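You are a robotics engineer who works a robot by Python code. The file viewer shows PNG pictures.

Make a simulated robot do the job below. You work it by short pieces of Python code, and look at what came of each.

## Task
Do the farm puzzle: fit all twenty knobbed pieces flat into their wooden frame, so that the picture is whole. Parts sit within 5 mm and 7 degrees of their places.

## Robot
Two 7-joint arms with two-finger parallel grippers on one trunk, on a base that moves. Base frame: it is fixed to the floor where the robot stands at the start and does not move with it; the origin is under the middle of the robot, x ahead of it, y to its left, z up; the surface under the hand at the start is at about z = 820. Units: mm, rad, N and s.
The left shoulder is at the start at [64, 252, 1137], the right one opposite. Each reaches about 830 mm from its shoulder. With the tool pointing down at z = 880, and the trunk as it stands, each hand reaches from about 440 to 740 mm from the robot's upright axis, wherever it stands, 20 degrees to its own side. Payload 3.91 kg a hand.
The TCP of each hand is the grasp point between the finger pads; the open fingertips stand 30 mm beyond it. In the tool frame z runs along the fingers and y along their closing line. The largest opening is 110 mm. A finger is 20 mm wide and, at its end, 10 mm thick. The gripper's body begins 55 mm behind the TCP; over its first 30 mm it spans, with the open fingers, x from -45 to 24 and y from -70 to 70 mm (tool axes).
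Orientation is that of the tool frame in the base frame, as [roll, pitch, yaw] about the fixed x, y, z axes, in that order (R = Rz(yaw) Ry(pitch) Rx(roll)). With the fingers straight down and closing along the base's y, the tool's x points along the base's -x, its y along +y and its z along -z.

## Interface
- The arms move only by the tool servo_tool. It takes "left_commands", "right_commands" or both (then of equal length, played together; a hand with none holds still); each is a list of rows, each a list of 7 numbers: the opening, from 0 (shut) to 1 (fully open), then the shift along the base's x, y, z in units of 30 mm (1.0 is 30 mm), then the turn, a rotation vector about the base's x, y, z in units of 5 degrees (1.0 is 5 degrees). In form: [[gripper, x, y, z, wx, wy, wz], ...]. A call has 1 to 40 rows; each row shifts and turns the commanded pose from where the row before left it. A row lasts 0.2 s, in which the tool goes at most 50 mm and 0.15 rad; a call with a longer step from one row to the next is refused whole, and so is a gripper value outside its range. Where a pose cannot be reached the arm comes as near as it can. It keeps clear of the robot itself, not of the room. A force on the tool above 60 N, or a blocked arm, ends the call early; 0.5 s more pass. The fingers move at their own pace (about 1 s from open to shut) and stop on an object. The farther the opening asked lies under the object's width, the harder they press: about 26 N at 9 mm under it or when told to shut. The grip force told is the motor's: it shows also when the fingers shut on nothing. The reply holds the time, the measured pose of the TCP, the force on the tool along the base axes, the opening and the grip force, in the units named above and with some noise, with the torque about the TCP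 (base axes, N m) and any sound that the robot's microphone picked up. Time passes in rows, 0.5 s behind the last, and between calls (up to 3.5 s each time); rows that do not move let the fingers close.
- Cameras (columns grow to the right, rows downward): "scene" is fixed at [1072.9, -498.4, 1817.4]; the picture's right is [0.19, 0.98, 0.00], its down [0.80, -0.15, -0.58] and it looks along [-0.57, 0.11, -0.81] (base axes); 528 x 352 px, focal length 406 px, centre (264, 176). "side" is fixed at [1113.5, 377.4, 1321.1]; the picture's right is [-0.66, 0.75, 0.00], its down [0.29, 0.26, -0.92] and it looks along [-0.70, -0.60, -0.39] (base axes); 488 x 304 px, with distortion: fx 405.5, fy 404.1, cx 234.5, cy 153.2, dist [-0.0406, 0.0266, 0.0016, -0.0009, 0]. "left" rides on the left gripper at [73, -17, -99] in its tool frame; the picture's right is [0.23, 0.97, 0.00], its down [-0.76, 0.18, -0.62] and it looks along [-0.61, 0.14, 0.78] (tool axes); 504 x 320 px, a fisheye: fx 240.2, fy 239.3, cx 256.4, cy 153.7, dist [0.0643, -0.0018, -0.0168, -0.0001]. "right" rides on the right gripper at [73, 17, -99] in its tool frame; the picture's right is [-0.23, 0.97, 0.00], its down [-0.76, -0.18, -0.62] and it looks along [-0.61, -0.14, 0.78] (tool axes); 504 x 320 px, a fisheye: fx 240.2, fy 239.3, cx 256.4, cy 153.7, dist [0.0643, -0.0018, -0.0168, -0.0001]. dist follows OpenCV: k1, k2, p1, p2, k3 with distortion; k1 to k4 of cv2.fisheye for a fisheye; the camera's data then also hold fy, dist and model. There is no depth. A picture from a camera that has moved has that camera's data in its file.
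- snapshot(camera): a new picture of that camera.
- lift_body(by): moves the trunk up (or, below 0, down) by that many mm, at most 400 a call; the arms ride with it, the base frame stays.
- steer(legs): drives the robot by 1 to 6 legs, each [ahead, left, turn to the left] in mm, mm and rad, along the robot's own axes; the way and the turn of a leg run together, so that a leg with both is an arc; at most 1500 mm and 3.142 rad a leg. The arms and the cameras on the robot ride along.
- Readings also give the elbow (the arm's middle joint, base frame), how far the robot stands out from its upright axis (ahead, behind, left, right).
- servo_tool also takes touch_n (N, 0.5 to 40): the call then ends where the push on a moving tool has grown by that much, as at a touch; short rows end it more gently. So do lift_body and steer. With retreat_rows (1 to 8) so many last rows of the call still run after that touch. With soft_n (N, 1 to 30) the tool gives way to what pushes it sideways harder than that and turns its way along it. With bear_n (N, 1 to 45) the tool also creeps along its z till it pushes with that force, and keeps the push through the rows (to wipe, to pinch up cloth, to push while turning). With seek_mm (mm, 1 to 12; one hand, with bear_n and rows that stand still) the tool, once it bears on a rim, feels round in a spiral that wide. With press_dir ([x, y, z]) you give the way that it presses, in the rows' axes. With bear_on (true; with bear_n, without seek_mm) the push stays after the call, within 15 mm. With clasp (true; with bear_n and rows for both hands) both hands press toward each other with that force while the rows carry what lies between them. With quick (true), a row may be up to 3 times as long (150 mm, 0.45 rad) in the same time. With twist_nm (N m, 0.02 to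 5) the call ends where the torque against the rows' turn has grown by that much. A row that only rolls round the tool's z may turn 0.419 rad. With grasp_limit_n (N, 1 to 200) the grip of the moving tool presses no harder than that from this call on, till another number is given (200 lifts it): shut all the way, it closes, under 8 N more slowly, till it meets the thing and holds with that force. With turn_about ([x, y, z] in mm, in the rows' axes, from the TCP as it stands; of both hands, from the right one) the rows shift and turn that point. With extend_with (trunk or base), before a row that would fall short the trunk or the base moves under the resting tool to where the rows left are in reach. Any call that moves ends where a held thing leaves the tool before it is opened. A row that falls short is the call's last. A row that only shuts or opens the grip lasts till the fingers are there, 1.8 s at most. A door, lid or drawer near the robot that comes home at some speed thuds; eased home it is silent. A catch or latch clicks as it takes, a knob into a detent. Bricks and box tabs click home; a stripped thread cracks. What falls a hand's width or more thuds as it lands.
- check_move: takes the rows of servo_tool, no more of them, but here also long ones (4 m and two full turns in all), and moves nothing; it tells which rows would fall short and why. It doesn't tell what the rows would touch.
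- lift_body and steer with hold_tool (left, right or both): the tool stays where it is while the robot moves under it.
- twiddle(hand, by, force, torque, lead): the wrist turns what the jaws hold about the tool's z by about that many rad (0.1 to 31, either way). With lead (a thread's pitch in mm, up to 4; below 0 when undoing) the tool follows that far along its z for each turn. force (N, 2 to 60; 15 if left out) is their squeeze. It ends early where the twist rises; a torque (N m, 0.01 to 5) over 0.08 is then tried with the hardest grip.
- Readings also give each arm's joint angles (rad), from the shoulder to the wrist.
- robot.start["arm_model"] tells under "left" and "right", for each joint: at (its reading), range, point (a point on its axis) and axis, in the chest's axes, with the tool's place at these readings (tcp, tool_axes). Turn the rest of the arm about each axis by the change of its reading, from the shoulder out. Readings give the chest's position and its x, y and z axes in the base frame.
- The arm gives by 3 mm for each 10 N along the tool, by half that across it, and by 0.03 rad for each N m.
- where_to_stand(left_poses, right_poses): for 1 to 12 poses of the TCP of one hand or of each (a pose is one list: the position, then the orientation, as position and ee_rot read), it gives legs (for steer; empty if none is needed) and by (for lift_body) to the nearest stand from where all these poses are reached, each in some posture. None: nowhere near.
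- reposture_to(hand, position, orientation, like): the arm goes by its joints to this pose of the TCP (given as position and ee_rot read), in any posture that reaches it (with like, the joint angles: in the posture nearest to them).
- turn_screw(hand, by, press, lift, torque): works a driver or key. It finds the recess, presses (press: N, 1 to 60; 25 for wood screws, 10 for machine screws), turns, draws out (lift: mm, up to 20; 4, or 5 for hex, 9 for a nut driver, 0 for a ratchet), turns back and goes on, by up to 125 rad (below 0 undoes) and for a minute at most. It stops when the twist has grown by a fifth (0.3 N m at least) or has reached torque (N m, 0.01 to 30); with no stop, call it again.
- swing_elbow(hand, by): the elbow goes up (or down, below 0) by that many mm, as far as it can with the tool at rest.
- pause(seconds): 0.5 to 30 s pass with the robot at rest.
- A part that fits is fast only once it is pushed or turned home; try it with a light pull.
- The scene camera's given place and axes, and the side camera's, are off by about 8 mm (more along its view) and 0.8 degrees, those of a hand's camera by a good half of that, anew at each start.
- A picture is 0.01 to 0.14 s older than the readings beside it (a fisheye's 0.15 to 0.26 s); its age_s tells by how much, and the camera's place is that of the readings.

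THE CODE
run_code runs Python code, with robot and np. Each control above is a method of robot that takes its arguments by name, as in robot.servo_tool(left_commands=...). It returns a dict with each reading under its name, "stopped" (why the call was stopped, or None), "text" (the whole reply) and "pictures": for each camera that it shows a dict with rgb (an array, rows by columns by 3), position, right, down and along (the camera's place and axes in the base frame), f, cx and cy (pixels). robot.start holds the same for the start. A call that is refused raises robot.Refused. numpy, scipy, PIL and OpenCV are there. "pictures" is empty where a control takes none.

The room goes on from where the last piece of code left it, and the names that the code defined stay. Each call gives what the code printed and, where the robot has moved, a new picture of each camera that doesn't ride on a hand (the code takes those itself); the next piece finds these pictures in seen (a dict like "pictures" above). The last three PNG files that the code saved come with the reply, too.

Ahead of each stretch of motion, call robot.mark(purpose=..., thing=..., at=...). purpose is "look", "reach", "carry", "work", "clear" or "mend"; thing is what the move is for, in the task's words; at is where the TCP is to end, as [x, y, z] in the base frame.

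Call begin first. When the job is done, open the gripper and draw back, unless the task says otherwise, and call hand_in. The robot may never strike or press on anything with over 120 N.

Request:
begin()

```text
The code runs in /workdir/runs/start0.
clock: 0.0
left_position: [359.7, -66.4, 1094.7]
left_ee_rot: [3.141, -0.001, -3.14]
left_ft_force: [-0.8, 0.0, 1.1]
left_wrist_torque: [0.0, -0.01, 0.02]
left_opening: 109.9
left_grip_force: 0.0
left_joint angles: [2.215, 0.019, -1.286, 1.74, -1.342, 1.819, -1.368]
left_elbow: [390.6, 229.2, 1203.7]
right_position: [324.4, -378.5, 1144.5]
right_ee_rot: [-3.14, -0.001, 3.141]
right_ft_force: [-0.2, 0.6, 0.0]
right_wrist_torque: [-0.01, 0.04, -0.02]
right_opening: 110.1
right_grip_force: 0.0
right_joint angles: [0.583, 1.986, 0.344, 2.176, -0.965, 1.686, -2.45]
right_elbow: [74.0, -551.3, 1283.3]
trunk travel left (down, up): [-400.0, 114.0]
robot x, y, heading: [0.5, 1.5, 0.001]
stands out: [454.0, 291.0, 314.0, 632.0]
chest position: [46.3, 0.9, 1145.8]
chest axes: [[0.8926, 0.0, -0.4508], [0.0, 1.0, 0.0], [0.4508, 0.0, 0.8926]]
at 0 s; pictures: scene, side
```

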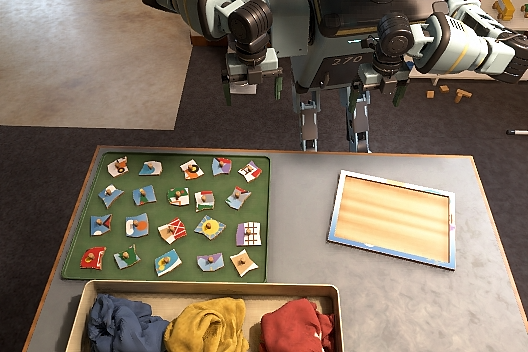

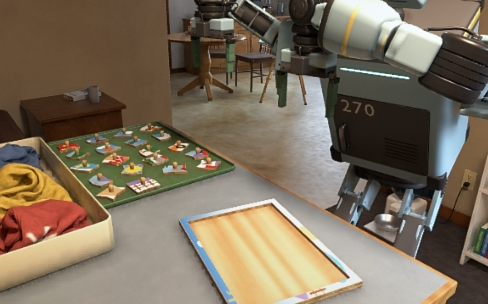

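```python
import numpy as np, cv2, os
from PIL import Image
print(robot.start.keys())
print(robot.start['text'])
for k,v in robot.start['pictures'].items():
    print(k,{a:(b if a!='rgb' else b.shape) for a,b in v.items()})
print(robot.start['arm_model'])
def save(name,img,s=1):
    im=Image.fromarray(np.asarray(img).astype(np.uint8))
    if s!=1: im=im.resize((int(im.width*s),int(im.height*s)),Image.BICUBIC)
    im.save(name)
r=robot.snapshot(camera='left'); print(r.keys()); L=r['pictures']['left']; print({a:(b if a!='rgb' else b.shape) for a,b in L.items()})
R_=robot.snapshot(camera='right')['pictures']['right']
save('l.png',L['rgb'],2); save('r.png',R_['rgb'],2)
save('s.png',robot.start['pictures']['scene']['rgb'],3)
```

```text
dict_keys(['stopped', 'text', 'clock', 'left_position', 'left_ee_rot', 'left_ft_force', 'left_wrist_torque', 'left_opening', 'left_grip_force', 'left_joint angles', 'left_elbow', 'right_position', 'right_ee_rot', 'right_ft_force', 'right_wrist_torque', 'right_opening', 'right_grip_force', 'right_joint angles', 'right_elbow', 'trunk travel left (down, up)', 'robot x, y, heading', 'stands out', 'chest position', 'chest axes', 'pictures', 'arm_model'])
clock: 0.0
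left_position: [359.7, -66.4, 1094.7]
left_ee_rot: [3.141, -0.001, -3.14]
left_ft_force: [-0.8, 0.0, 1.1]
left_wrist_torque: [0.0, -0.01, 0.02]
left_opening: 109.9
left_grip_force: 0.0
left_joint angles: [2.215, 0.019, -1.286, 1.74, -1.342, 1.819, -1.368]
left_elbow: [390.6, 229.2, 1203.7]
right_position: [324.4, -378.5, 1144.5]
right_ee_rot: [-3.14, -0.001, 3.141]
right_ft_force: [-0.2, 0.6, 0.0]
right_wrist_torque: [-0.01, 0.04, -0.02]
right_opening: 110.1
right_grip_force: 0.0
right_joint angles: [0.583, 1.986, 0.344, 2.176, -0.965, 1.686, -2.45]
right_elbow: [74.0, -551.3, 1283.3]
trunk travel left (down, up): [-400.0, 114.0]
robot x, y, heading: [0.5, 1.5, 0.001]
stands out: [454.0, 291.0, 314.0, 632.0]
chest position: [46.3, 0.9, 1145.8]
chest axes: [[0.8926, 0.0, -0.4508], [0.0, 1.0, 0.0], [0.4508, 0.0, 0.8926]]
scene {'position': array([1072.9, -498.4, 1817.4]), 'right': array([0.1892, 0.9819, 0.    ]), 'down': array([ 0.7969, -0.1535, -0.5843]), 'along': array([-0.5738,  0.1105, -0.8115]), 'f': 406.2, 'cx': 264.0, 'cy': 176.0, 'age_s': 0.09, 'rgb': (352, 528, 3)}
right {'position': array([ 250.9, -362.1, 1241.4]), 'right': array([ 0.2264,  0.9741, -0.    ]), 'down': array([ 0.7618, -0.1771,  0.6231]), 'along': array([ 0.607 , -0.1411, -0.7821]), 'f': 240.2, 'cx': 256.4, 'cy': 153.7, 'fy': 239.3, 'dist': array([ 0.0643, -0.0018, -0.0168, -0.0001]), 'model': 'fisheye', 'age_s': 0.201, 'rgb': (320, 504, 3)}
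left {'position': array([ 287.2,  -83.2, 1194.8]), 'right': array([-2.289e-01,  9.734e-01, -3.000e-04]), 'down': array([0.7613, 0.1792, 0.6232]), 'along': array([ 0.6067,  0.1425, -0.7821]), 'f': 240.2, 'cx': 256.4, 'cy': 153.7, 'fy': 239.3, 'dist': array([ 0.0643, -0.0018, -0.0168, -0.0001]), 'model': 'fisheye', 'age_s': 0.237, 'rgb': (320, 504, 3)}
side {'position': array([1113.5,  377.4, 1321.1]), 'right': array([-0.6564,  0.7544,  0.    ]), 'down': array([ 0.2932,  0.2551, -0.9214]), 'along': array([-0.6951, -0.6048, -0.3886]), 'f': 405.5, 'cx': 234.5, 'cy': 153.2, 'fy': 404.1, 'dist': array([-0.0406,  0.0266,  0.0016, -0.0009,  0.    ]), 'model': 'radial', 'age_s': 0.093, 'rgb': (304, 488, 3)}
{'left': {'at': [2.21412, 0.02007, -1.28666, 1.73922, -1.34286, 1.81933, -1.36851], 'range': [[-1.15192, 2.96706], [-0.40143, 2.56563], [-2.56563, 2.56563], [0.03491, 2.51327], [-2.86234, 2.86234], [-2.00713, 2.00713], [-3.00197, 3.00197]], 'point': [[20.0, 182.0, 0.0], [20.0, 252.0, 0.0], [99.9, 254.0, 59.9], [281.7, 229.9, 206.6], [276.6, 132.3, 238.5], [217.1, -66.0, 266.1], [241.9, -66.1, 217.0]], 'axis': [[0.0, -1.0, 0.0], [-0.5998, 0.0, 0.8002], [-0.8, -0.02, -0.5997], [0.5802, -0.2802, -0.7647], [0.2847, 0.9495, -0.1319], [0.8744, -0.2009, 0.4417], [-0.4508, 0.0001, 0.8926]], 'slides': [False, False, False, False, False, False, False], 'tcp': [302.7, -66.1, 96.5], 'tool_axes': [[-0.8926, -0.0001, -0.4508], [0.0, 1.0, -0.0001], [0.4508, -0.0001, -0.8926]]}, 'right': {'at': [0.58346, 1.98549, 0.3447, 2.17625, -0.96517, 1.68546, -2.45114], 'range': [[-1.15192, 2.96706], [-0.40143, 2.56563], [-2.56563, 2.56563], [0.03491, 2.51327], [-2.86234, 2.86234], [-2.00713, 2.00713], [-3.00197, 3.00197]], 'point': [[20.0, -182.0, 0.0], [20.0, -252.0, 0.0], [-2.2, -343.4, 33.6], [-35.4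, -552.5, 135.2], [31.8, -510.6, 200.7], [163.8, -378.4, 294.1], [188.6, -378.4, 245.0]], 'axis': [[0.0, -1.0, 0.0], [-0.8346, 0.0, -0.5509], [-0.2219, -0.9153, 0.3362], [-0.7566, 0.3791, 0.5328], [0.6321, 0.6328, 0.4473], [-0.5684, 0.7709, -0.2873], [0.4509, -0.0002, -0.8926]], 'slides': [False, False, False, False, False, False, False], 'tcp': [249.5, -378.4, 124.5], 'tool_axes': [[-0.8926, -0.0001, -0.4509], [0.0, 1.0, -0.0002], [0.4509, -0.0002, -0.8926]]}}
dict_keys(['stopped', 'text', 'taken', 'pictures'])
{'position': array([ 287.2,  -83.2, 1194.8]), 'right': array([-2.289e-01,  9.734e-01, -3.000e-04]), 'down': array([0.7613, 0.1792, 0.6232]), 'along': array([ 0.6067,  0.1425, -0.7821]), 'f': 240.2, 'cx': 256.4, 'cy': 153.7, 'fy': 239.3, 'dist': array([ 0.0643, -0.0018, -0.0168, -0.0001]), 'model': 'fisheye', 'age_s': 0.237, 'rgb': (320, 504, 3)}
at 0 s; pictures: l.png, r.png, s.png
```

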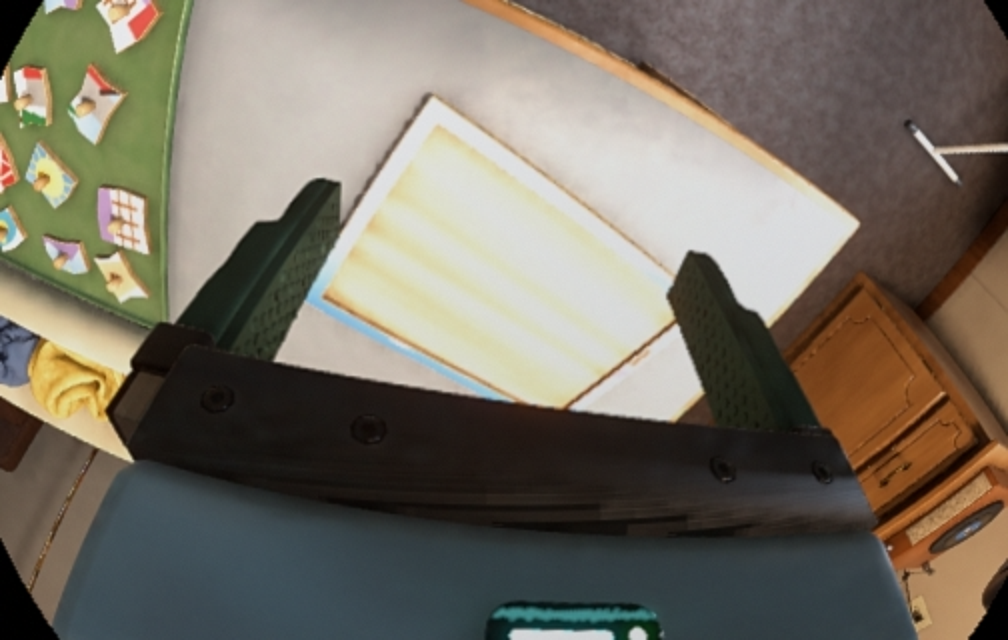

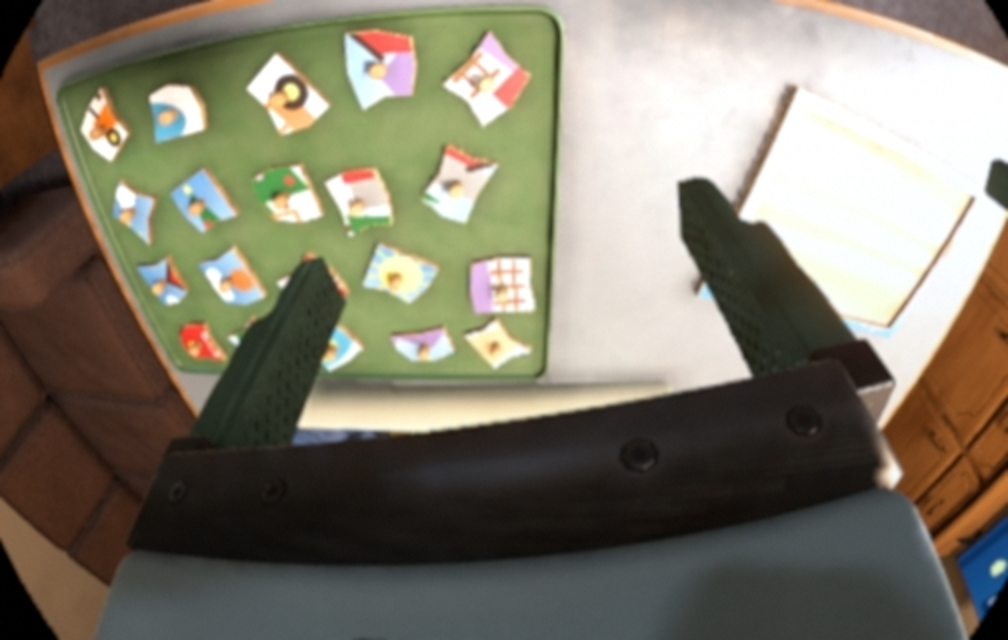

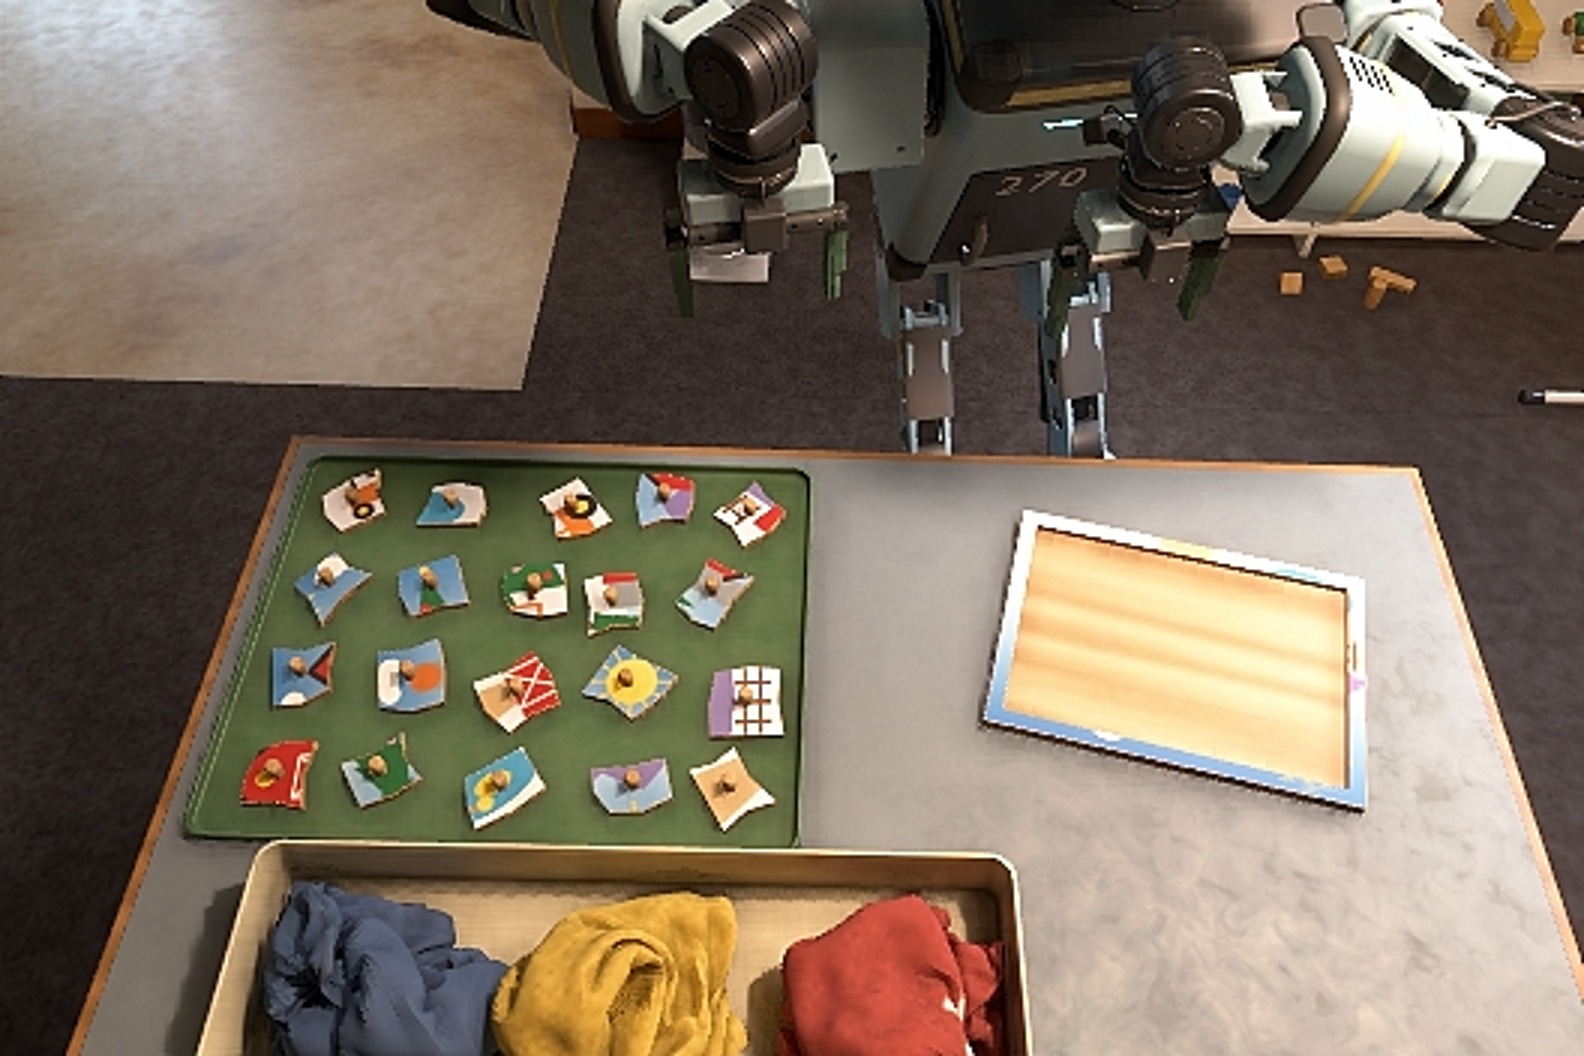

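```python
from scipy.spatial.transform import Rotation as Rot
def camR(c): return np.array([c['right'],c['down'],c['along']],float)
def proj(c,P):
    P=np.asarray(P,float); q=(P-np.asarray(c['position']))@camR(c).T
    x=q[...,0]/q[...,2]; y=q[...,1]/q[...,2]
    fx=c['f']; fy=c.get('fy',fx); m=c.get('model')
    if m=='fisheye':
        rr=np.hypot(q[...,0],q[...,1]); th=np.arctan2(rr,q[...,2]); k=c['dist']; t2=th*th
        td=th*(1+k[0]*t2+k[1]*t2**2+k[2]*t2**3+k[3]*t2**4)
        s=td/np.maximum(rr,1e-9); x=q[...,0]*s; y=q[...,1]*s
    elif m=='radial':
        k1,k2,p1,p2,k3=c['dist']; r2=x*x+y*y; s=1+k1*r2+k2*r2**2+k3*r2**3
        x,y=x*s+2*p1*x*y+p2*(r2+2*x*x), y*s+p1*(r2+2*y*y)+2*p2*x*y
    return np.stack([fx*x+c['cx'],fy*y+c['cy']],-1)
def ray(c,uv):
    uv=np.asarray(uv,float); fx=c['f']; fy=c.get('fy',fx); m=c.get('model')
    x=(uv[...,0]-c['cx'])/fx; y=(uv[...,1]-c['cy'])/fy
    if m=='fisheye':
        td=np.hypot(x,y); th=td.copy(); k=c['dist']
        for _ in range(20):
            t2=th*th; f=th*(1+k[0]*t2+k[1]*t2**2+k[2]*t2**3+k[3]*t2**4)-td
            d=1+3*k[0]*t2+5*k[1]*t2**2+7*k[2]*t2**3+9*k[3]*t2**4
            th=th-f/d
        s=np.sin(th)/np.maximum(td,1e-9); d=np.stack([x*s,y*s,np.cos(th)],-1)
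    else:
        if m=='radial':
            k1,k2,p1,p2,k3=c['dist']; x0,y0=x,y
            for _ in range(20):
                r2=x*x+y*y; s=1+k1*r2+k2*r2**2+k3*r2**3
                x,y=(x0-2*p1*x*y-p2*(r2+2*x*x))/s,(y0-p1*(r2+2*y*y)-2*p2*x*y)/s
        d=np.stack([x,y,np.ones_like(x)],-1)
    d=d@camR(c); return d/np.linalg.norm(d,axis=-1,keepdims=True)
def hit(c,uv,z):
    d=ray(c,uv); p=np.asarray(c['position']); t=(z-p[2])/d[...,2]; return p+d*t[...,None]
def ortho(c,x0,x1,y0,y1,z,s=2,img=None,interp=cv2.INTER_CUBIC):
    # picture: right=+y, down=+x
    ys=y0+(np.arange(int((y1-y0)*s))+.5)/s; xs=x0+(np.arange(int((x1-x0)*s))+.5)/s
    Y,X=np.meshgrid(ys,xs); uv=proj(c,np.stack([X,Y,np.full_like(X,z)],-1)).astype(np.float32)
    im=c['rgb'] if img is None else img
    return cv2.remap(np.asarray(im,np.float32),uv[...,0],uv[...,1],interp).clip(0,255)
def avg(cam,n=8):
    ps=[robot.snapshot(camera=cam)['pictures'][cam] for _ in range(n)]
    c=dict(ps[-1]); c['rgb']=np.mean([p['rgb'].astype(np.float32) for p in ps],0); c['all']=ps; return c
SC0=avg('scene',12); SD0=avg('side',12); L0=avg('left',8); R0=avg('right',8)
print(np.std([p['rgb'].astype(float) for p in SC0['all']],0).mean())
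save('a.png',ortho(SC0,150,750,-950,200,825,1.4))
save('b.png',ortho(SD0,150,750,-950,200,825,1.4))
save('c.png',ortho(R0,150,750,-950,200,825,1.4))
```

```text
0.7042314631257265
at 0 s; pictures: a.png, b.png, c.png
```

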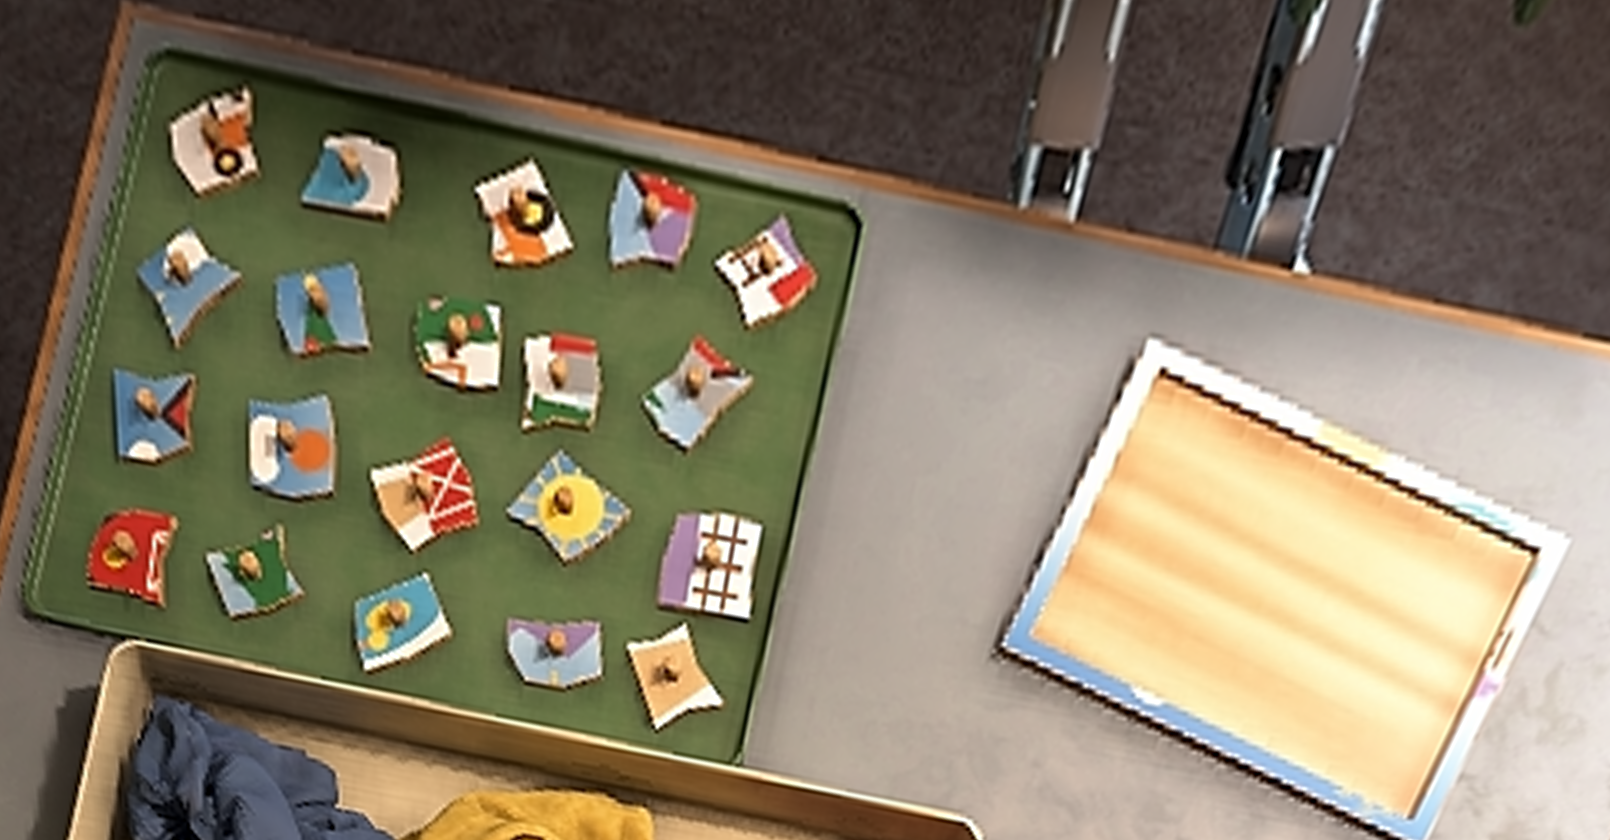

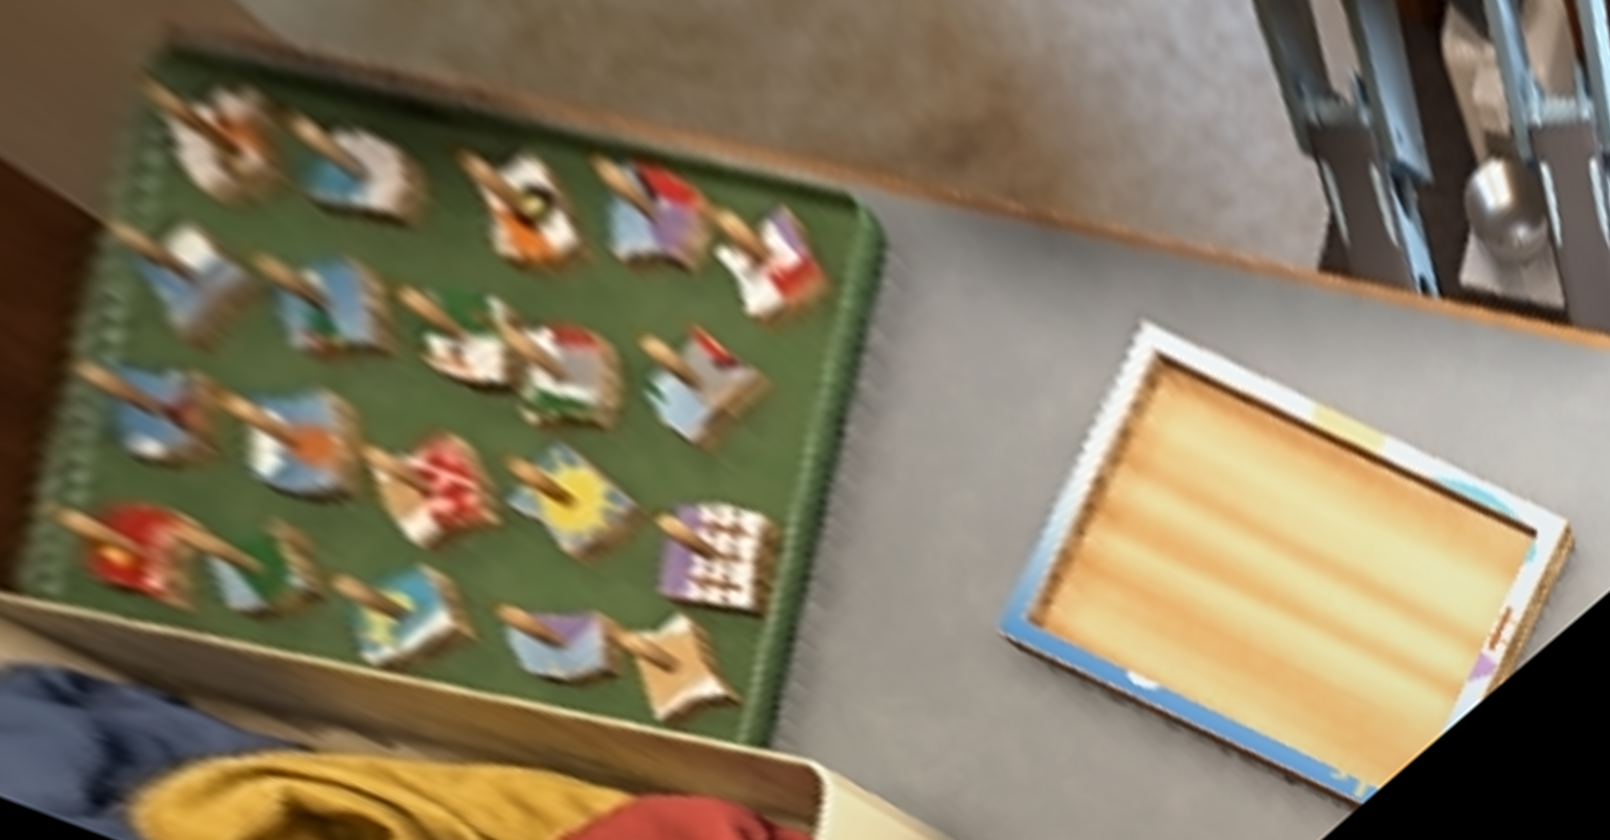

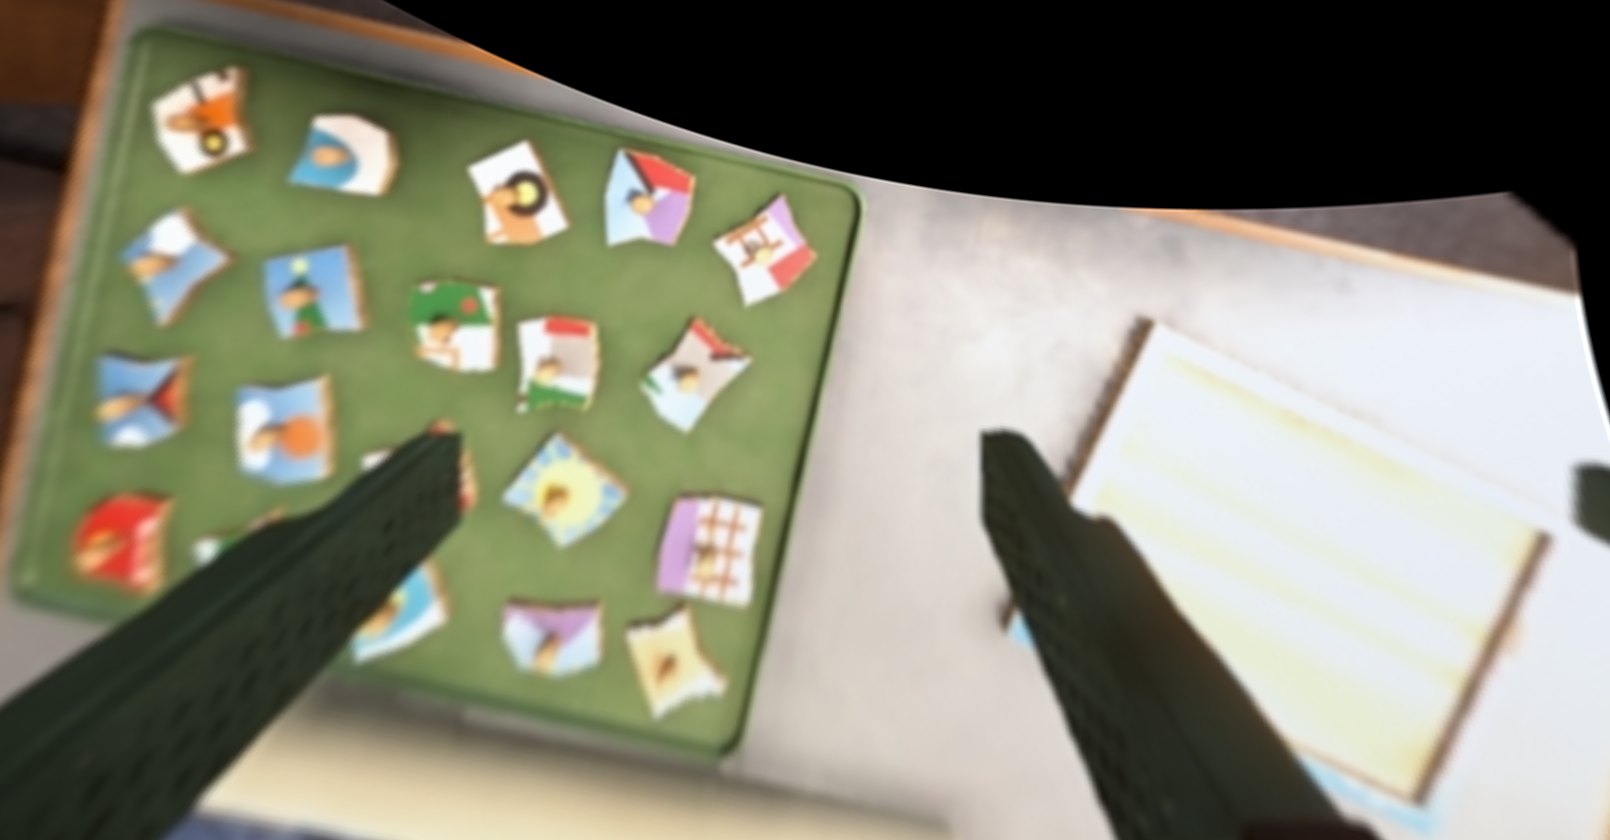

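```python
pp=np.array([(213,140),(350,175),(525,213),(652,218),(765,272),(188,285),(322,310),(458,342),(562,380),(697,390),(152,415),(292,447),(425,495),(568,505),(712,565),(132,555),(255,572),(402,620),(555,652),(673,677)],float)
PC=np.stack([150+pp[:,1]/1.4,-950+pp[:,0]/1.4],1); print(PC.round())
fc=np.array([(1163,372),(1537,550),(1410,817),(1032,635)],float); FC=np.stack([150+fc[:,1]/1.4,-950+fc[:,0]/1.4],1); print(FC.round())
def cell(r,c):
    u=(c+.5)/5; v=(r+.5)/4
    TL,TR,BL,BR=FC[2],FC[3],FC[1],FC[0]
    return (1-v)*((1-u)*TL+u*TR)+v*((1-u)*BL+u*BR)
def pose(x,y,z,yaw=0): return [float(x),float(y),float(z),np.pi,0,float(np.pi+yaw)]
ps=[pose(*PC[i],868,-0.2) for i in (0,4,15,19)]+[pose(*cell(*rc),868,-0.2) for rc in ((0,0),(0,4),(3,0),(3,4))]
print(np.round(ps,1))
for kw in ({'right_poses':ps},{'left_poses':ps},{'right_poses':ps[:4]},{'right_poses':ps[4:]},{'right_poses':ps[:2]+ps[3:]}):
    try: print(robot.where_to_stand(**kw))
    except Exception as e: print('ERR',e)
print([m for m in dir(robot) if not m.startswith('_')])
```

```text
[[ 250. -798.]
 [ 275. -700.]
 [ 302. -575.]
 [ 306. -484.]
 [ 344. -404.]
 [ 354. -816.]
 [ 371. -720.]
 [ 394. -623.]
 [ 421. -549.]
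 [ 429. -452.]
 [ 446. -841.]
 [ 469. -741.]
 [ 504. -646.]
 [ 511. -544.]
 [ 554. -441.]
 [ 546. -856.]
 [ 559. -768.]
 [ 593. -663.]
 [ 616. -554.]
 [ 634. -469.]]
[[ 416. -119.]
 [ 543.  148.]
 [ 734.   57.]
 [ 604. -213.]]
[[ 250.  -797.9  868.     3.1    0.     2.9]
 [ 344.3 -403.6  868.     3.1    0.     2.9]
 [ 546.4 -855.7  868.     3.1    0.     2.9]
 [ 633.6 -469.3  868.     3.1    0.     2.9]
 [ 696.8   41.5  868.     3.1    0.     2.9]
 [ 593.1 -174.2  868.     3.1    0.     2.9]
 [ 553.9  109.8  868.     3.1    0.     2.9]
 [ 451.9 -104.2  868.     3.1    0.     2.9]]
{'stopped': None, 'text': 'legs: None\nby: None', 'legs': None, 'by': None, 'pictures': {}}
{'stopped': None, 'text': 'legs: None\nby: None', 'legs': None, 'by': None, 'pictures': {}}
{'stopped': None, 'text': 'legs: [[-75.0, -375.0, 0.0], [0.0, 0.0, 0.524]]\nby: -100.0', 'legs': [[-75.0, -375.0, 0.0], [0.0, 0.0, 0.524]], 'by': -100.0, 'pictures': {}}
{'stopped': None, 'text': 'legs: [[75.0, 150.0, 0.0], [0.0, 0.0, 0.262]]\nby: 0.0', 'legs': [[75.0, 150.0, 0.0], [0.0, 0.0, 0.262]], 'by': 0.0, 'pictures': {}}
{'stopped': None, 'text': 'legs: [[0.0, -150.0, 0.0], [0.0, 0.0, 1.047]]\nby: 100.0', 'legs': [[0.0, -150.0, 0.0], [0.0, 0.0, 1.047]], 'by': 100.0, 'pictures': {}}
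['Refused', 'start']
at 0 s; pictures: scene, side
```

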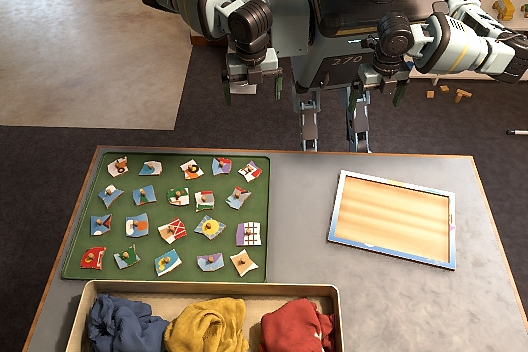

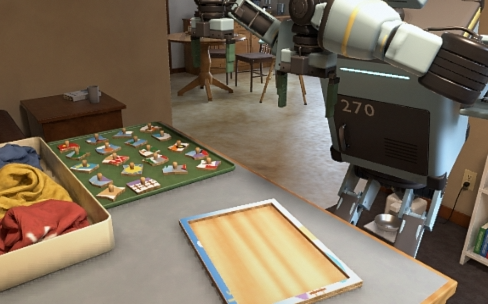

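```python
from scipy.optimize import least_squares
AM=robot.start['arm_model']
def rv(axis,a):
    x,y,z=axis; K=np.array([[0,-z,y],[z,0,-x],[-y,x,0]]); return np.eye(3)+np.sin(a)*K+(1-np.cos(a))*K@K
def fk(h,q,full=False):
    m=AM[h]; Rr=np.eye(3); t=np.zeros(3); pts=[]; axs=[]
    for i in range(7):
        a=np.array(m['axis'][i]); a=a/np.linalg.norm(a); p=np.array(m['point'][i])
        pts.append(Rr@p+t); axs.append(Rr@a)
        Ri=rv(a,q[i]-m['at'][i]); ti=p-Ri@p
        t=Rr@ti+t; Rr=Rr@Ri
    P=Rr@np.array(m['tcp'])+t; Ro=Rr@np.array(m['tool_axes']).T
    return (P,Ro,np.array(pts),np.array(axs)) if full else (P,Ro)
st=robot.start
CH=np.array(st['chest position']); CA=np.array(st['chest axes']).T
P,Ro,pts,axs=fk('right',st['right_joint angles'],True)
print(CH+CA@P,(CA@Ro).round(3)); print((pts@CA.T+CH).round()); print(np.linalg.norm(np.diff(np.vstack([pts,P]),axis=0),axis=1))
def Rz(a): return np.array([[np.cos(a),-np.sin(a),0],[np.sin(a),np.cos(a),0],[0,0,1]])
RD=np.diag([-1.,1,-1])
def ik(h,Pw,Rw,q0,ch,ca,it=60,mg=0.05):
    lo,hi=np.array(AM[h]['range']).T; q=np.array(q0,float)
    Pt=ca.T@(Pw-ch); Rt=ca.T@Rw
    for k in range(it):
        P,Ro,pts,axs=fk(h,q,True)
        e=np.r_[Pt-P,300*Rot.from_matrix(Rt@Ro.T).as_rotvec()]
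        if np.linalg.norm(e)<0.3: break
        J=np.vstack([np.cross(axs,P-pts).T,300*axs.T])
        free=np.ones(7)
        for _ in range(3):
            Jf=J*free; dq=Jf.T@np.linalg.solve(Jf@Jf.T+200*np.eye(6),e)
            bad=((q>=hi-mg-1e-6)&(dq>0))|((q<=lo+mg+1e-6)&(dq<0))
            if not bad.any(): break
            free[bad]=0
        dq*=min(1,0.3/max(1e-9,np.abs(dq).max())); q=np.clip(q+dq,lo+mg,hi-mg)
    return q,np.linalg.norm(e)
q0=np.array(st['right_joint angles'])
for dz in (0,-100):
  print('dz',dz)
  for x in range(100,801,50):
    print(x,''.join('#' if ik('right',np.array([x,y,868.]),RD,q0,CH+[0,0,dz],CA)[1]<1 else '.' for y in range(-1000,501,50)))
```

```text
[ 325.04283216 -377.6614197  1144.26948953] [[-1.     0.002 -0.001]
 [ 0.002  1.    -0.001]
 [ 0.001 -0.001 -1.   ]]
[[  64. -181. 1137.]
 [  64. -251. 1137.]
 [  59. -342. 1177.]
 [  76. -552. 1283.]
 [ 165. -510. 1311.]
 [ 325. -378. 1334.]
 [ 325. -378. 1279.]]
[ 70.          99.87872646 234.8352827  102.77013185 208.86454941
  55.00772673 135.0150362 ]
dz 0
100 ...............................
150 ...............................
200 ..........#....................
250 ..........##...................
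300 .........####..................
350 .........#########.............
400 .........#########.............
450 ..........########.............
500 ..........#######..............
550 ..........#######..............
600 ...........####................
650 ...............................
700 ...............................
750 ...............................
800 ...............................
dz -100
100 ...............................
150 ...............................
200 ..........#....................
250 ..........##...................
300 .........####..................
350 .........#########.............
400 .........#########.............
450 ..........########.............
500 ..........#######..............
550 ..........#######..............
600 ...........#####...............
650 ............##.................
700 ...............................
750 ...............................
800 ...............................
at 0 s; pictures: none, as the robot has not moved
```

```python
import time
p0=np.array(st['right_position'])
def row(g,d,w=(0,0,0)): return [float(g)]+[float(a)/30 for a in d]+[float(np.degrees(a))/5 for a in w]
for tgt,yaw in (((500,-500,868),0),((250,-798,868),-0.8),((250,-798,868),0.8),((344,-404,868),0),((250,-350,868),0),((300,-100,868),0),((450,100,868),0.8),((600,-200,868),0),((690,-250,868),0)):
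    t=time.time(); r=robot.check_move(right_commands=[row(1,np.array(tgt)-p0,(0,0,yaw))]); print(tgt,yaw,round(time.time()-t,2),r['text'])
print(r.keys())
```

```text
(500, -500, 868) 0 0.13 every row is in reach
(250, -798, 868) -0.8 0.19 right hand would fall short: row 1 (row 1: joint 7 at its end (1 is at the shoulder); short by 7.0 mm and 0.017 rad; another posture of the arm reaches the last pose; with extend_with the robot looks for a place from which the rows are in reach)
(250, -798, 868) 0.8 0.18 right hand would fall short: row 1 (row 1: joint 7 at its end (1 is at the shoulder); short by 354.0 mm and 0.559 rad; another posture of the arm reaches the last pose; with extend_with the robot looks for a place from which the rows are in reach)
(344, -404, 868) 0 0.13 every row is in reach
(250, -350, 868) 0 0.17 right hand would fall short: row 1 (row 1: joint 4 at its end (1 is at the shoulder); short by 139.0 mm and 0.0 rad; the last pose is in reach with the trunk moved by 50.0 mm; with extend_with the robot looks for a place from which the rows are in reach)
(300, -100, 868) 0 0.2 right hand would fall short: row 1 (row 1: joint 4 at its end (1 is at the shoulder); short by 186.0 mm and 0.0 rad; another posture of the arm reaches the last pose; with extend_with the robot looks for a place from which the rows are in reach)
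(450, 100, 868) 0.8 0.3 right hand would fall short: row 1 (row 1: the arm would meet the other arm; short by 323.0 mm and 0.454 rad; another posture of the arm reaches the last pose; with extend_with the robot looks for a place from which the rows are in reach)
(600, -200, 868) 0 0.19 right hand would fall short: row 1 (row 1: joint 1, 2 at its end (1 is at the shoulder); short by 19.0 mm and 0.0 rad; another posture of the arm reaches the last pose; with extend_with the robot looks for a place from which the rows are in reach)
(690, -250, 868) 0 0.19 right hand would fall short: row 1 (row 1: joint 1, 2 at its end (1 is at the shoulder); short by 75.0 mm and 0.0 rad; another posture of the arm reaches the last pose; with extend_with the robot looks for a place from which the rows are in reach)
dict_keys(['stopped', 'text', 'right hand would fall short', 'pictures'])
at 0 s; pictures: scene, side
```

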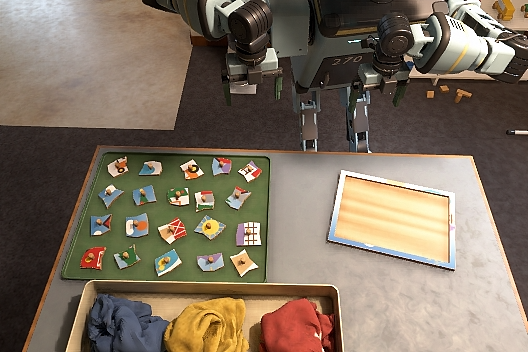

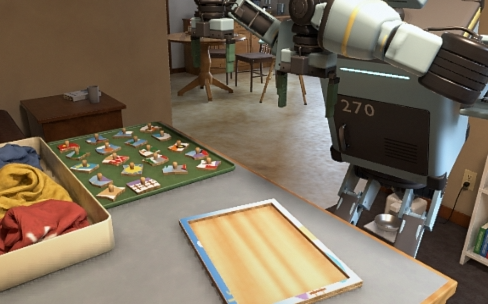

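```python
for p in R0['all'][:4]: print(p['position'],p['right'],p['along'],p['age_s'])
print(robot.snapshot(camera='right')['text'])
import copy
AM0=copy.deepcopy(AM)
AM['right']['range'][6]=[-20,20]
for dz in (100,0,-100):
  print('dz',dz)
  for x in range(0,751,50):
    s=''
    for y in range(-900,401,50):
        q,e=ik('right',np.array([x,y,868.]),RD,q0,CH+[0,0,dz],CA,it=80)
        s+=('%5.1f'%q[6] if e<1 else '    .')
    print('%4d'%x,s)
```

```text
[ 250.9 -362.1 1241.4] [ 0.2264  0.9741 -0.    ] [ 0.607  -0.1411 -0.7821] 0.201
[ 250.9 -362.1 1241.4] [ 0.2264  0.9741 -0.    ] [ 0.607  -0.1411 -0.7821] 0.201
[ 250.9 -362.1 1241.4] [ 0.2264  0.9741 -0.    ] [ 0.607  -0.1411 -0.7821] 0.201
[ 250.9 -362.1 1241.4] [ 0.2264  0.9741 -0.    ] [ 0.607  -0.1411 -0.7821] 0.201
taken
dz 100
   0     . -4.5 -4.3 -4.2 -4.1 -4.0 -3.9 -3.8 -3.7 -3.7    .    .    .    .    .    .    .    .    .    .    .    .    .    .    .    .    .
  50     . -4.4 -4.2 -4.1 -3.9 -3.8 -3.8 -3.7 -3.6    .    .    .    .    .    .    .    .    .    .    .    .    .    .    .    .    .    .
 100     . -4.3 -4.1 -4.0 -3.8 -3.7 -3.6 -3.5 -3.4 -3.3    .    .    .    .    .    .    .    .    .    .    .    .    .    .    .    .    .
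 150     . -4.3 -4.0 -3.9 -3.7 -3.6 -3.5 -3.4 -3.3 -3.1    .    .    .    .    .    .    .    .    .    .    .    .    .    .    .    .    .
 200     . -4.3 -4.0 -3.8 -3.7 -3.5 -3.4 -3.3 -3.2 -2.2    .    .    .    .    .    .    .    .    .    .    .    .    .    .    .    .    .
 250     .    . -4.0 -3.8 -3.6 -3.5 -3.4 -2.8 -2.6 -2.4 -2.2 -2.1    .    .    .    .    .    .    .    .    .    .    .    .    .    .    .
 300     .    . -4.0 -3.8 -3.5 -3.3 -3.1 -2.9 -2.6 -2.5 -2.4 -1.9 -1.6 -1.4 -1.3    .    .    .    .    .    .    .    .    .    .    .    .
 350     .    .    . -3.7 -3.5 -3.3 -3.1 -2.9 -2.7 -2.6 -2.5 -2.0 -1.7 -1.5 -1.5    .    .    .    .    .    .    .    .    .    .    .    .
 400     .    .    . -3.8 -3.5 -3.3 -3.2 -3.0 -2.9 -2.5 -2.3 -2.1 -1.9 -1.7 -1.7    .    .    .    .    .    .    .    .    .    .    .    .
 450     .    .    .    . -3.7 -3.4 -3.3 -3.1 -2.8 -2.6 -2.5 -2.3 -2.1 -2.0 -1.9    .    .    .    .    .    .    .    .    .    .    .    .
 500     .    .    .    .    . -3.6 -3.4 -3.2 -3.0 -2.8 -2.6 -2.5 -2.3 -2.2    .    .    .    .    .    .    .    .    .    .    .    .    .
 550     .    .    .    .    .    . -3.6 -3.3 -3.1 -2.9 -2.8 -2.6 -2.5    .    .    .    .    .    .    .    .    .    .    .    .    .    .
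 600     .    .    .    .    .    .    .    . -3.3 -3.1 -2.9 -2.7    .    .    .    .    .    .    .    .    .    .    .    .    .    .    .
 650     .    .    .    .    .    .    .    .    .    .    .    .    .    .    .    .    .    .    .    .    .    .    .    .    .    .    .
 700     .    .    .    .    .    .    .    .    .    .    .    .    .    .    .    .    .    .    .    .    .    .    .    .    .    .    .
 750     .    .    .    .    .    .    .    .    .    .    .    .    .    .    .    .    .    .    .    .    .    .    .    .    .    .    .
dz 0
   0     . -4.4 -4.2 -4.1 -4.0 -3.9 -3.8 -3.8    .    .    .    .    .    .    .    .    .    .    .    .    .    .    .    .    .    .    .
  50     . -4.3 -4.1 -4.0 -3.9 -3.8 -3.7 -3.6    .    .    .    .    .    .    .    .    .    .    .    .    .    .    .    .    .    .    .
 100     . -4.2 -4.0 -3.9 -3.8 -3.7 -3.5 -3.4    .    .    .    .    .    .    .    .    .    .    .    .    .    .    .    .    .    .    .
 150     . -4.1 -4.0 -3.8 -3.7 -3.6 -3.4 -3.3 -3.2    .    .    .    .    .    .    .    .    .    .    .    .    .    .    .    .    .    .
 200     . -4.1 -3.9 -3.7 -3.6 -3.5 -3.3 -3.2 -3.0    .    .    .    .    .    .    .    .    .    .    .    .    .    .    .    .    .    .
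 250     . -4.2 -3.9 -3.7 -3.5 -3.4 -3.3 -3.1 -3.0 -2.5    .    .    .    .    .    .    .    .    .    .    .    .    .    .    .    .    .
 300     .    . -3.9 -3.7 -3.5 -3.4 -3.1 -2.9 -2.7 -2.5 -2.3    .    .    .    .    .    .    .    .    .    .    .    .    .    .    .    .
 350     .    . -3.9 -3.6 -3.4 -3.3 -3.1 -2.9 -2.7 -2.6 -2.4 -2.1 -1.9 -1.7 -1.6 -1.5    .    .    .    .    .    .    .    .    .    .    .
 400     .    .    . -3.7 -3.5 -3.3 -3.1 -2.9 -2.8 -2.6 -2.4 -2.2 -2.1 -1.9 -1.8 -1.7    .    .    .    .    .    .    .    .    .    .    .
 450     .    .    . -3.9 -3.6 -3.4 -3.2 -3.0 -2.8 -2.7 -2.5 -2.4 -2.2 -2.1 -1.9 -1.8    .    .    .    .    .    .    .    .    .    .    .
 500     .    .    .    . -3.7 -3.5 -3.3 -3.1 -2.9 -2.8 -2.6 -2.5 -2.4 -2.2 -2.1    .    .    .    .    .    .    .    .    .    .    .    .
 550     .    .    .    .    . -3.6 -3.4 -3.2 -3.0 -2.9 -2.8 -2.6 -2.5 -2.3 -2.2    .    .    .    .    .    .    .    .    .    .    .    .
 600     .    .    .    .    .    .    . -3.4 -3.2 -3.0 -2.9 -2.7 -2.6    .    .    .    .    .    .    .    .    .    .    .    .    .    .
 650     .    .    .    .    .    .    .    .    . -3.1 -3.0    .    .    .    .    .    .    .    .    .    .    .    .    .    .    .    .
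 700     .    .    .    .    .    .    .    .    .    .    .    .    .    .    .    .    .    .    .    .    .    .    .    .    .    .    .
 750     .    .    .    .    .    .    .    .    .    .    .    .    .    .    .    .    .    .    .    .    .    .    .    .    .    .    .
dz -100
   0     . -4.4 -4.2 -4.1 -3.9 -3.8 -3.8 -3.7    .    .    .    .    .    .    .    .    .    .    .    .    .    .    .    .    .    .    .
  50     . -4.3 -4.1 -3.9 -3.8 -3.7 -3.6 -3.5    .    .    .    .    .    .    .    .    .    .    .    .    .    .    .    .    .    .    .
 100     . -4.2 -4.0 -3.8 -3.7 -3.6 -3.5 -3.3    .    .    .    .    .    .    .    .    .    .    .    .    .    .    .    .    .    .    .
 150     . -4.1 -3.9 -3.8 -3.6 -3.5 -3.3 -3.2    .    .    .    .    .    .    .    .    .    .    .    .    .    .    .    .    .    .    .
 200     . -4.1 -3.9 -3.7 -3.6 -3.4 -3.2 -3.1 -2.9    .    .    .    .    .    .    .    .    .    .    .    .    .    .    .    .    .    .
 250     . -4.1 -3.8 -3.7 -3.5 -3.3 -3.2 -3.0 -2.8 -2.6    .    .    .    .    .    .    .    .    .    .    .    .    .    .    .    .    .
 300     .    . -3.8 -3.6 -3.5 -3.3 -3.1 -3.0 -2.8 -2.6 -2.4    .    .    .    .    .    .    .    .    .    .    .    .    .    .    .    .
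 350     .    . -3.9 -3.6 -3.5 -3.3 -3.1 -3.0 -2.8 -2.6 -2.4 -2.3 -2.1 -2.0 -1.8 -1.6    .    .    .    .    .    .    .    .    .    .    .
 400     .    . -4.1 -3.7 -3.5 -3.3 -3.1 -2.9 -2.8 -2.6 -2.5 -2.4 -2.2 -2.1 -2.0 -1.8    .    .    .    .    .    .    .    .    .    .    .
 450     .    .    . -3.8 -3.6 -3.4 -3.2 -3.0 -2.9 -2.7 -2.6 -2.5 -2.3 -2.2 -2.1 -1.9    .    .    .    .    .    .    .    .    .    .    .
 500     .    .    .    . -3.7 -3.4 -3.3 -3.1 -2.9 -2.8 -2.7 -2.6 -2.5 -2.3 -2.1    .    .    .    .    .    .    .    .    .    .    .    .
 550     .    .    .    .    . -3.6 -3.4 -3.2 -3.0 -2.9 -2.8 -2.7 -2.6 -2.4 -2.2    .    .    .    .    .    .    .    .    .    .    .    .
 600     .    .    .    .    .    . -3.6 -3.3 -3.2 -3.0 -2.9 -2.8 -2.6 -2.4    .    .    .    .    .    .    .    .    .    .    .    .    .
 650     .    .    .    .    .    .    .    . -3.3 -3.1 -3.0 -2.8    .    .    .    .    .    .    .    .    .    .    .    .    .    .    .
 700     .    .    .    .    .    .    .    .    .    .    .    .    .    .    .    .    .    .    .    .    .    .    .    .    .    .    .
 750     .    .    .    .    .    .    .    .    .    .    .    .    .    .    .    .    .    .    .    .    .    .    .    .    .    .    .
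at 0 s; pictures: none, as the robot has not moved
```

```python
def tile(ims,n):
    h,w=ims[0].shape[:2]; ims=list(ims)+[np.zeros_like(ims[0])]*((-len(ims))%n)
    return np.vstack([np.hstack(ims[i:i+n]) for i in range(0,len(ims),n)])
def lab(im,t,p=(4,18),col=(255,255,0),s=0.6):
    im=np.ascontiguousarray(im.clip(0,255).astype(np.uint8)); cv2.putText(im,t,p,cv2.FONT_HERSHEY_SIMPLEX,s,col,2); return im
save('a.png',tile([lab(ortho(SC0,x-50,x+50,y-50,y+50,825,3,interp=cv2.INTER_LANCZOS4),str(i)) for i,(x,y) in enumerate(PC)],5))
save('b.png',tile([lab(ortho(R0,x-60,x+40,y-55,y+45,825,3,interp=cv2.INTER_LANCZOS4),str(i)) for i,(x,y) in enumerate(PC)],5))
save('c.png',SD0['rgb'],3)
```

```text
Traceback (most recent call last):
  File "code7", line 7, in <module>
    save('a.png',tile([lab(ortho(SC0,x-50,x+50,y-50,y+50,825,3,interp=cv2.INTER_LANCZOS4),str(i)) for i,(x,y) in enumerate(PC)],5))
                 ~~~~^^^^^^^^^^^^^^^^^^^^^^^^^^^^^^^^^^^^^^^^^^^^^^^^^^^^^^^^^^^^^^^^^^^^^^^^^^^^^^^^^^^^^^^^^^^^^^^^^^^^^^^^^^^^^
  File "code7", line 4, in tile
    return np.vstack([np.hstack(ims[i:i+n]) for i in range(0,len(ims),n)])
                      ~~~~~~~~~^^^^^^^^^^^^
ValueError: all the input array dimensions except for the concatenation axis must match exactly, but along dimension 0, the array at index 0 has size 300 and the array at index 1 has size 299
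at 0 s; pictures: none, as the robot has not moved
```

```python
def ortho(c,x0,x1,y0,y1,z,s=2,img=None,interp=cv2.INTER_CUBIC):
    ys=y0+(np.arange(int(round((y1-y0)*s)))+.5)/s; xs=x0+(np.arange(int(round((x1-x0)*s)))+.5)/s
    Y,X=np.meshgrid(ys,xs); uv=proj(c,np.stack([X,Y,np.full_like(X,z)],-1)).astype(np.float32)
    im=c['rgb'] if img is None else img
    return cv2.remap(np.asarray(im,np.float32),uv[...,0],uv[...,1],interp).clip(0,255)
save('a.png',tile([lab(ortho(SC0,x-50,x+50,y-50,y+50,825,3,interp=cv2.INTER_LANCZOS4),str(i)) for i,(x,y) in enumerate(PC)],5))
save('b.png',tile([lab(ortho(R0,x-60,x+40,y-55,y+45,825,3,interp=cv2.INTER_LANCZOS4),str(i)) for i,(x,y) in enumerate(PC)],5))
save('c.png',SD0['rgb'],3)
```

```text
at 0 s; pictures: a.png, b.png, c.png
```

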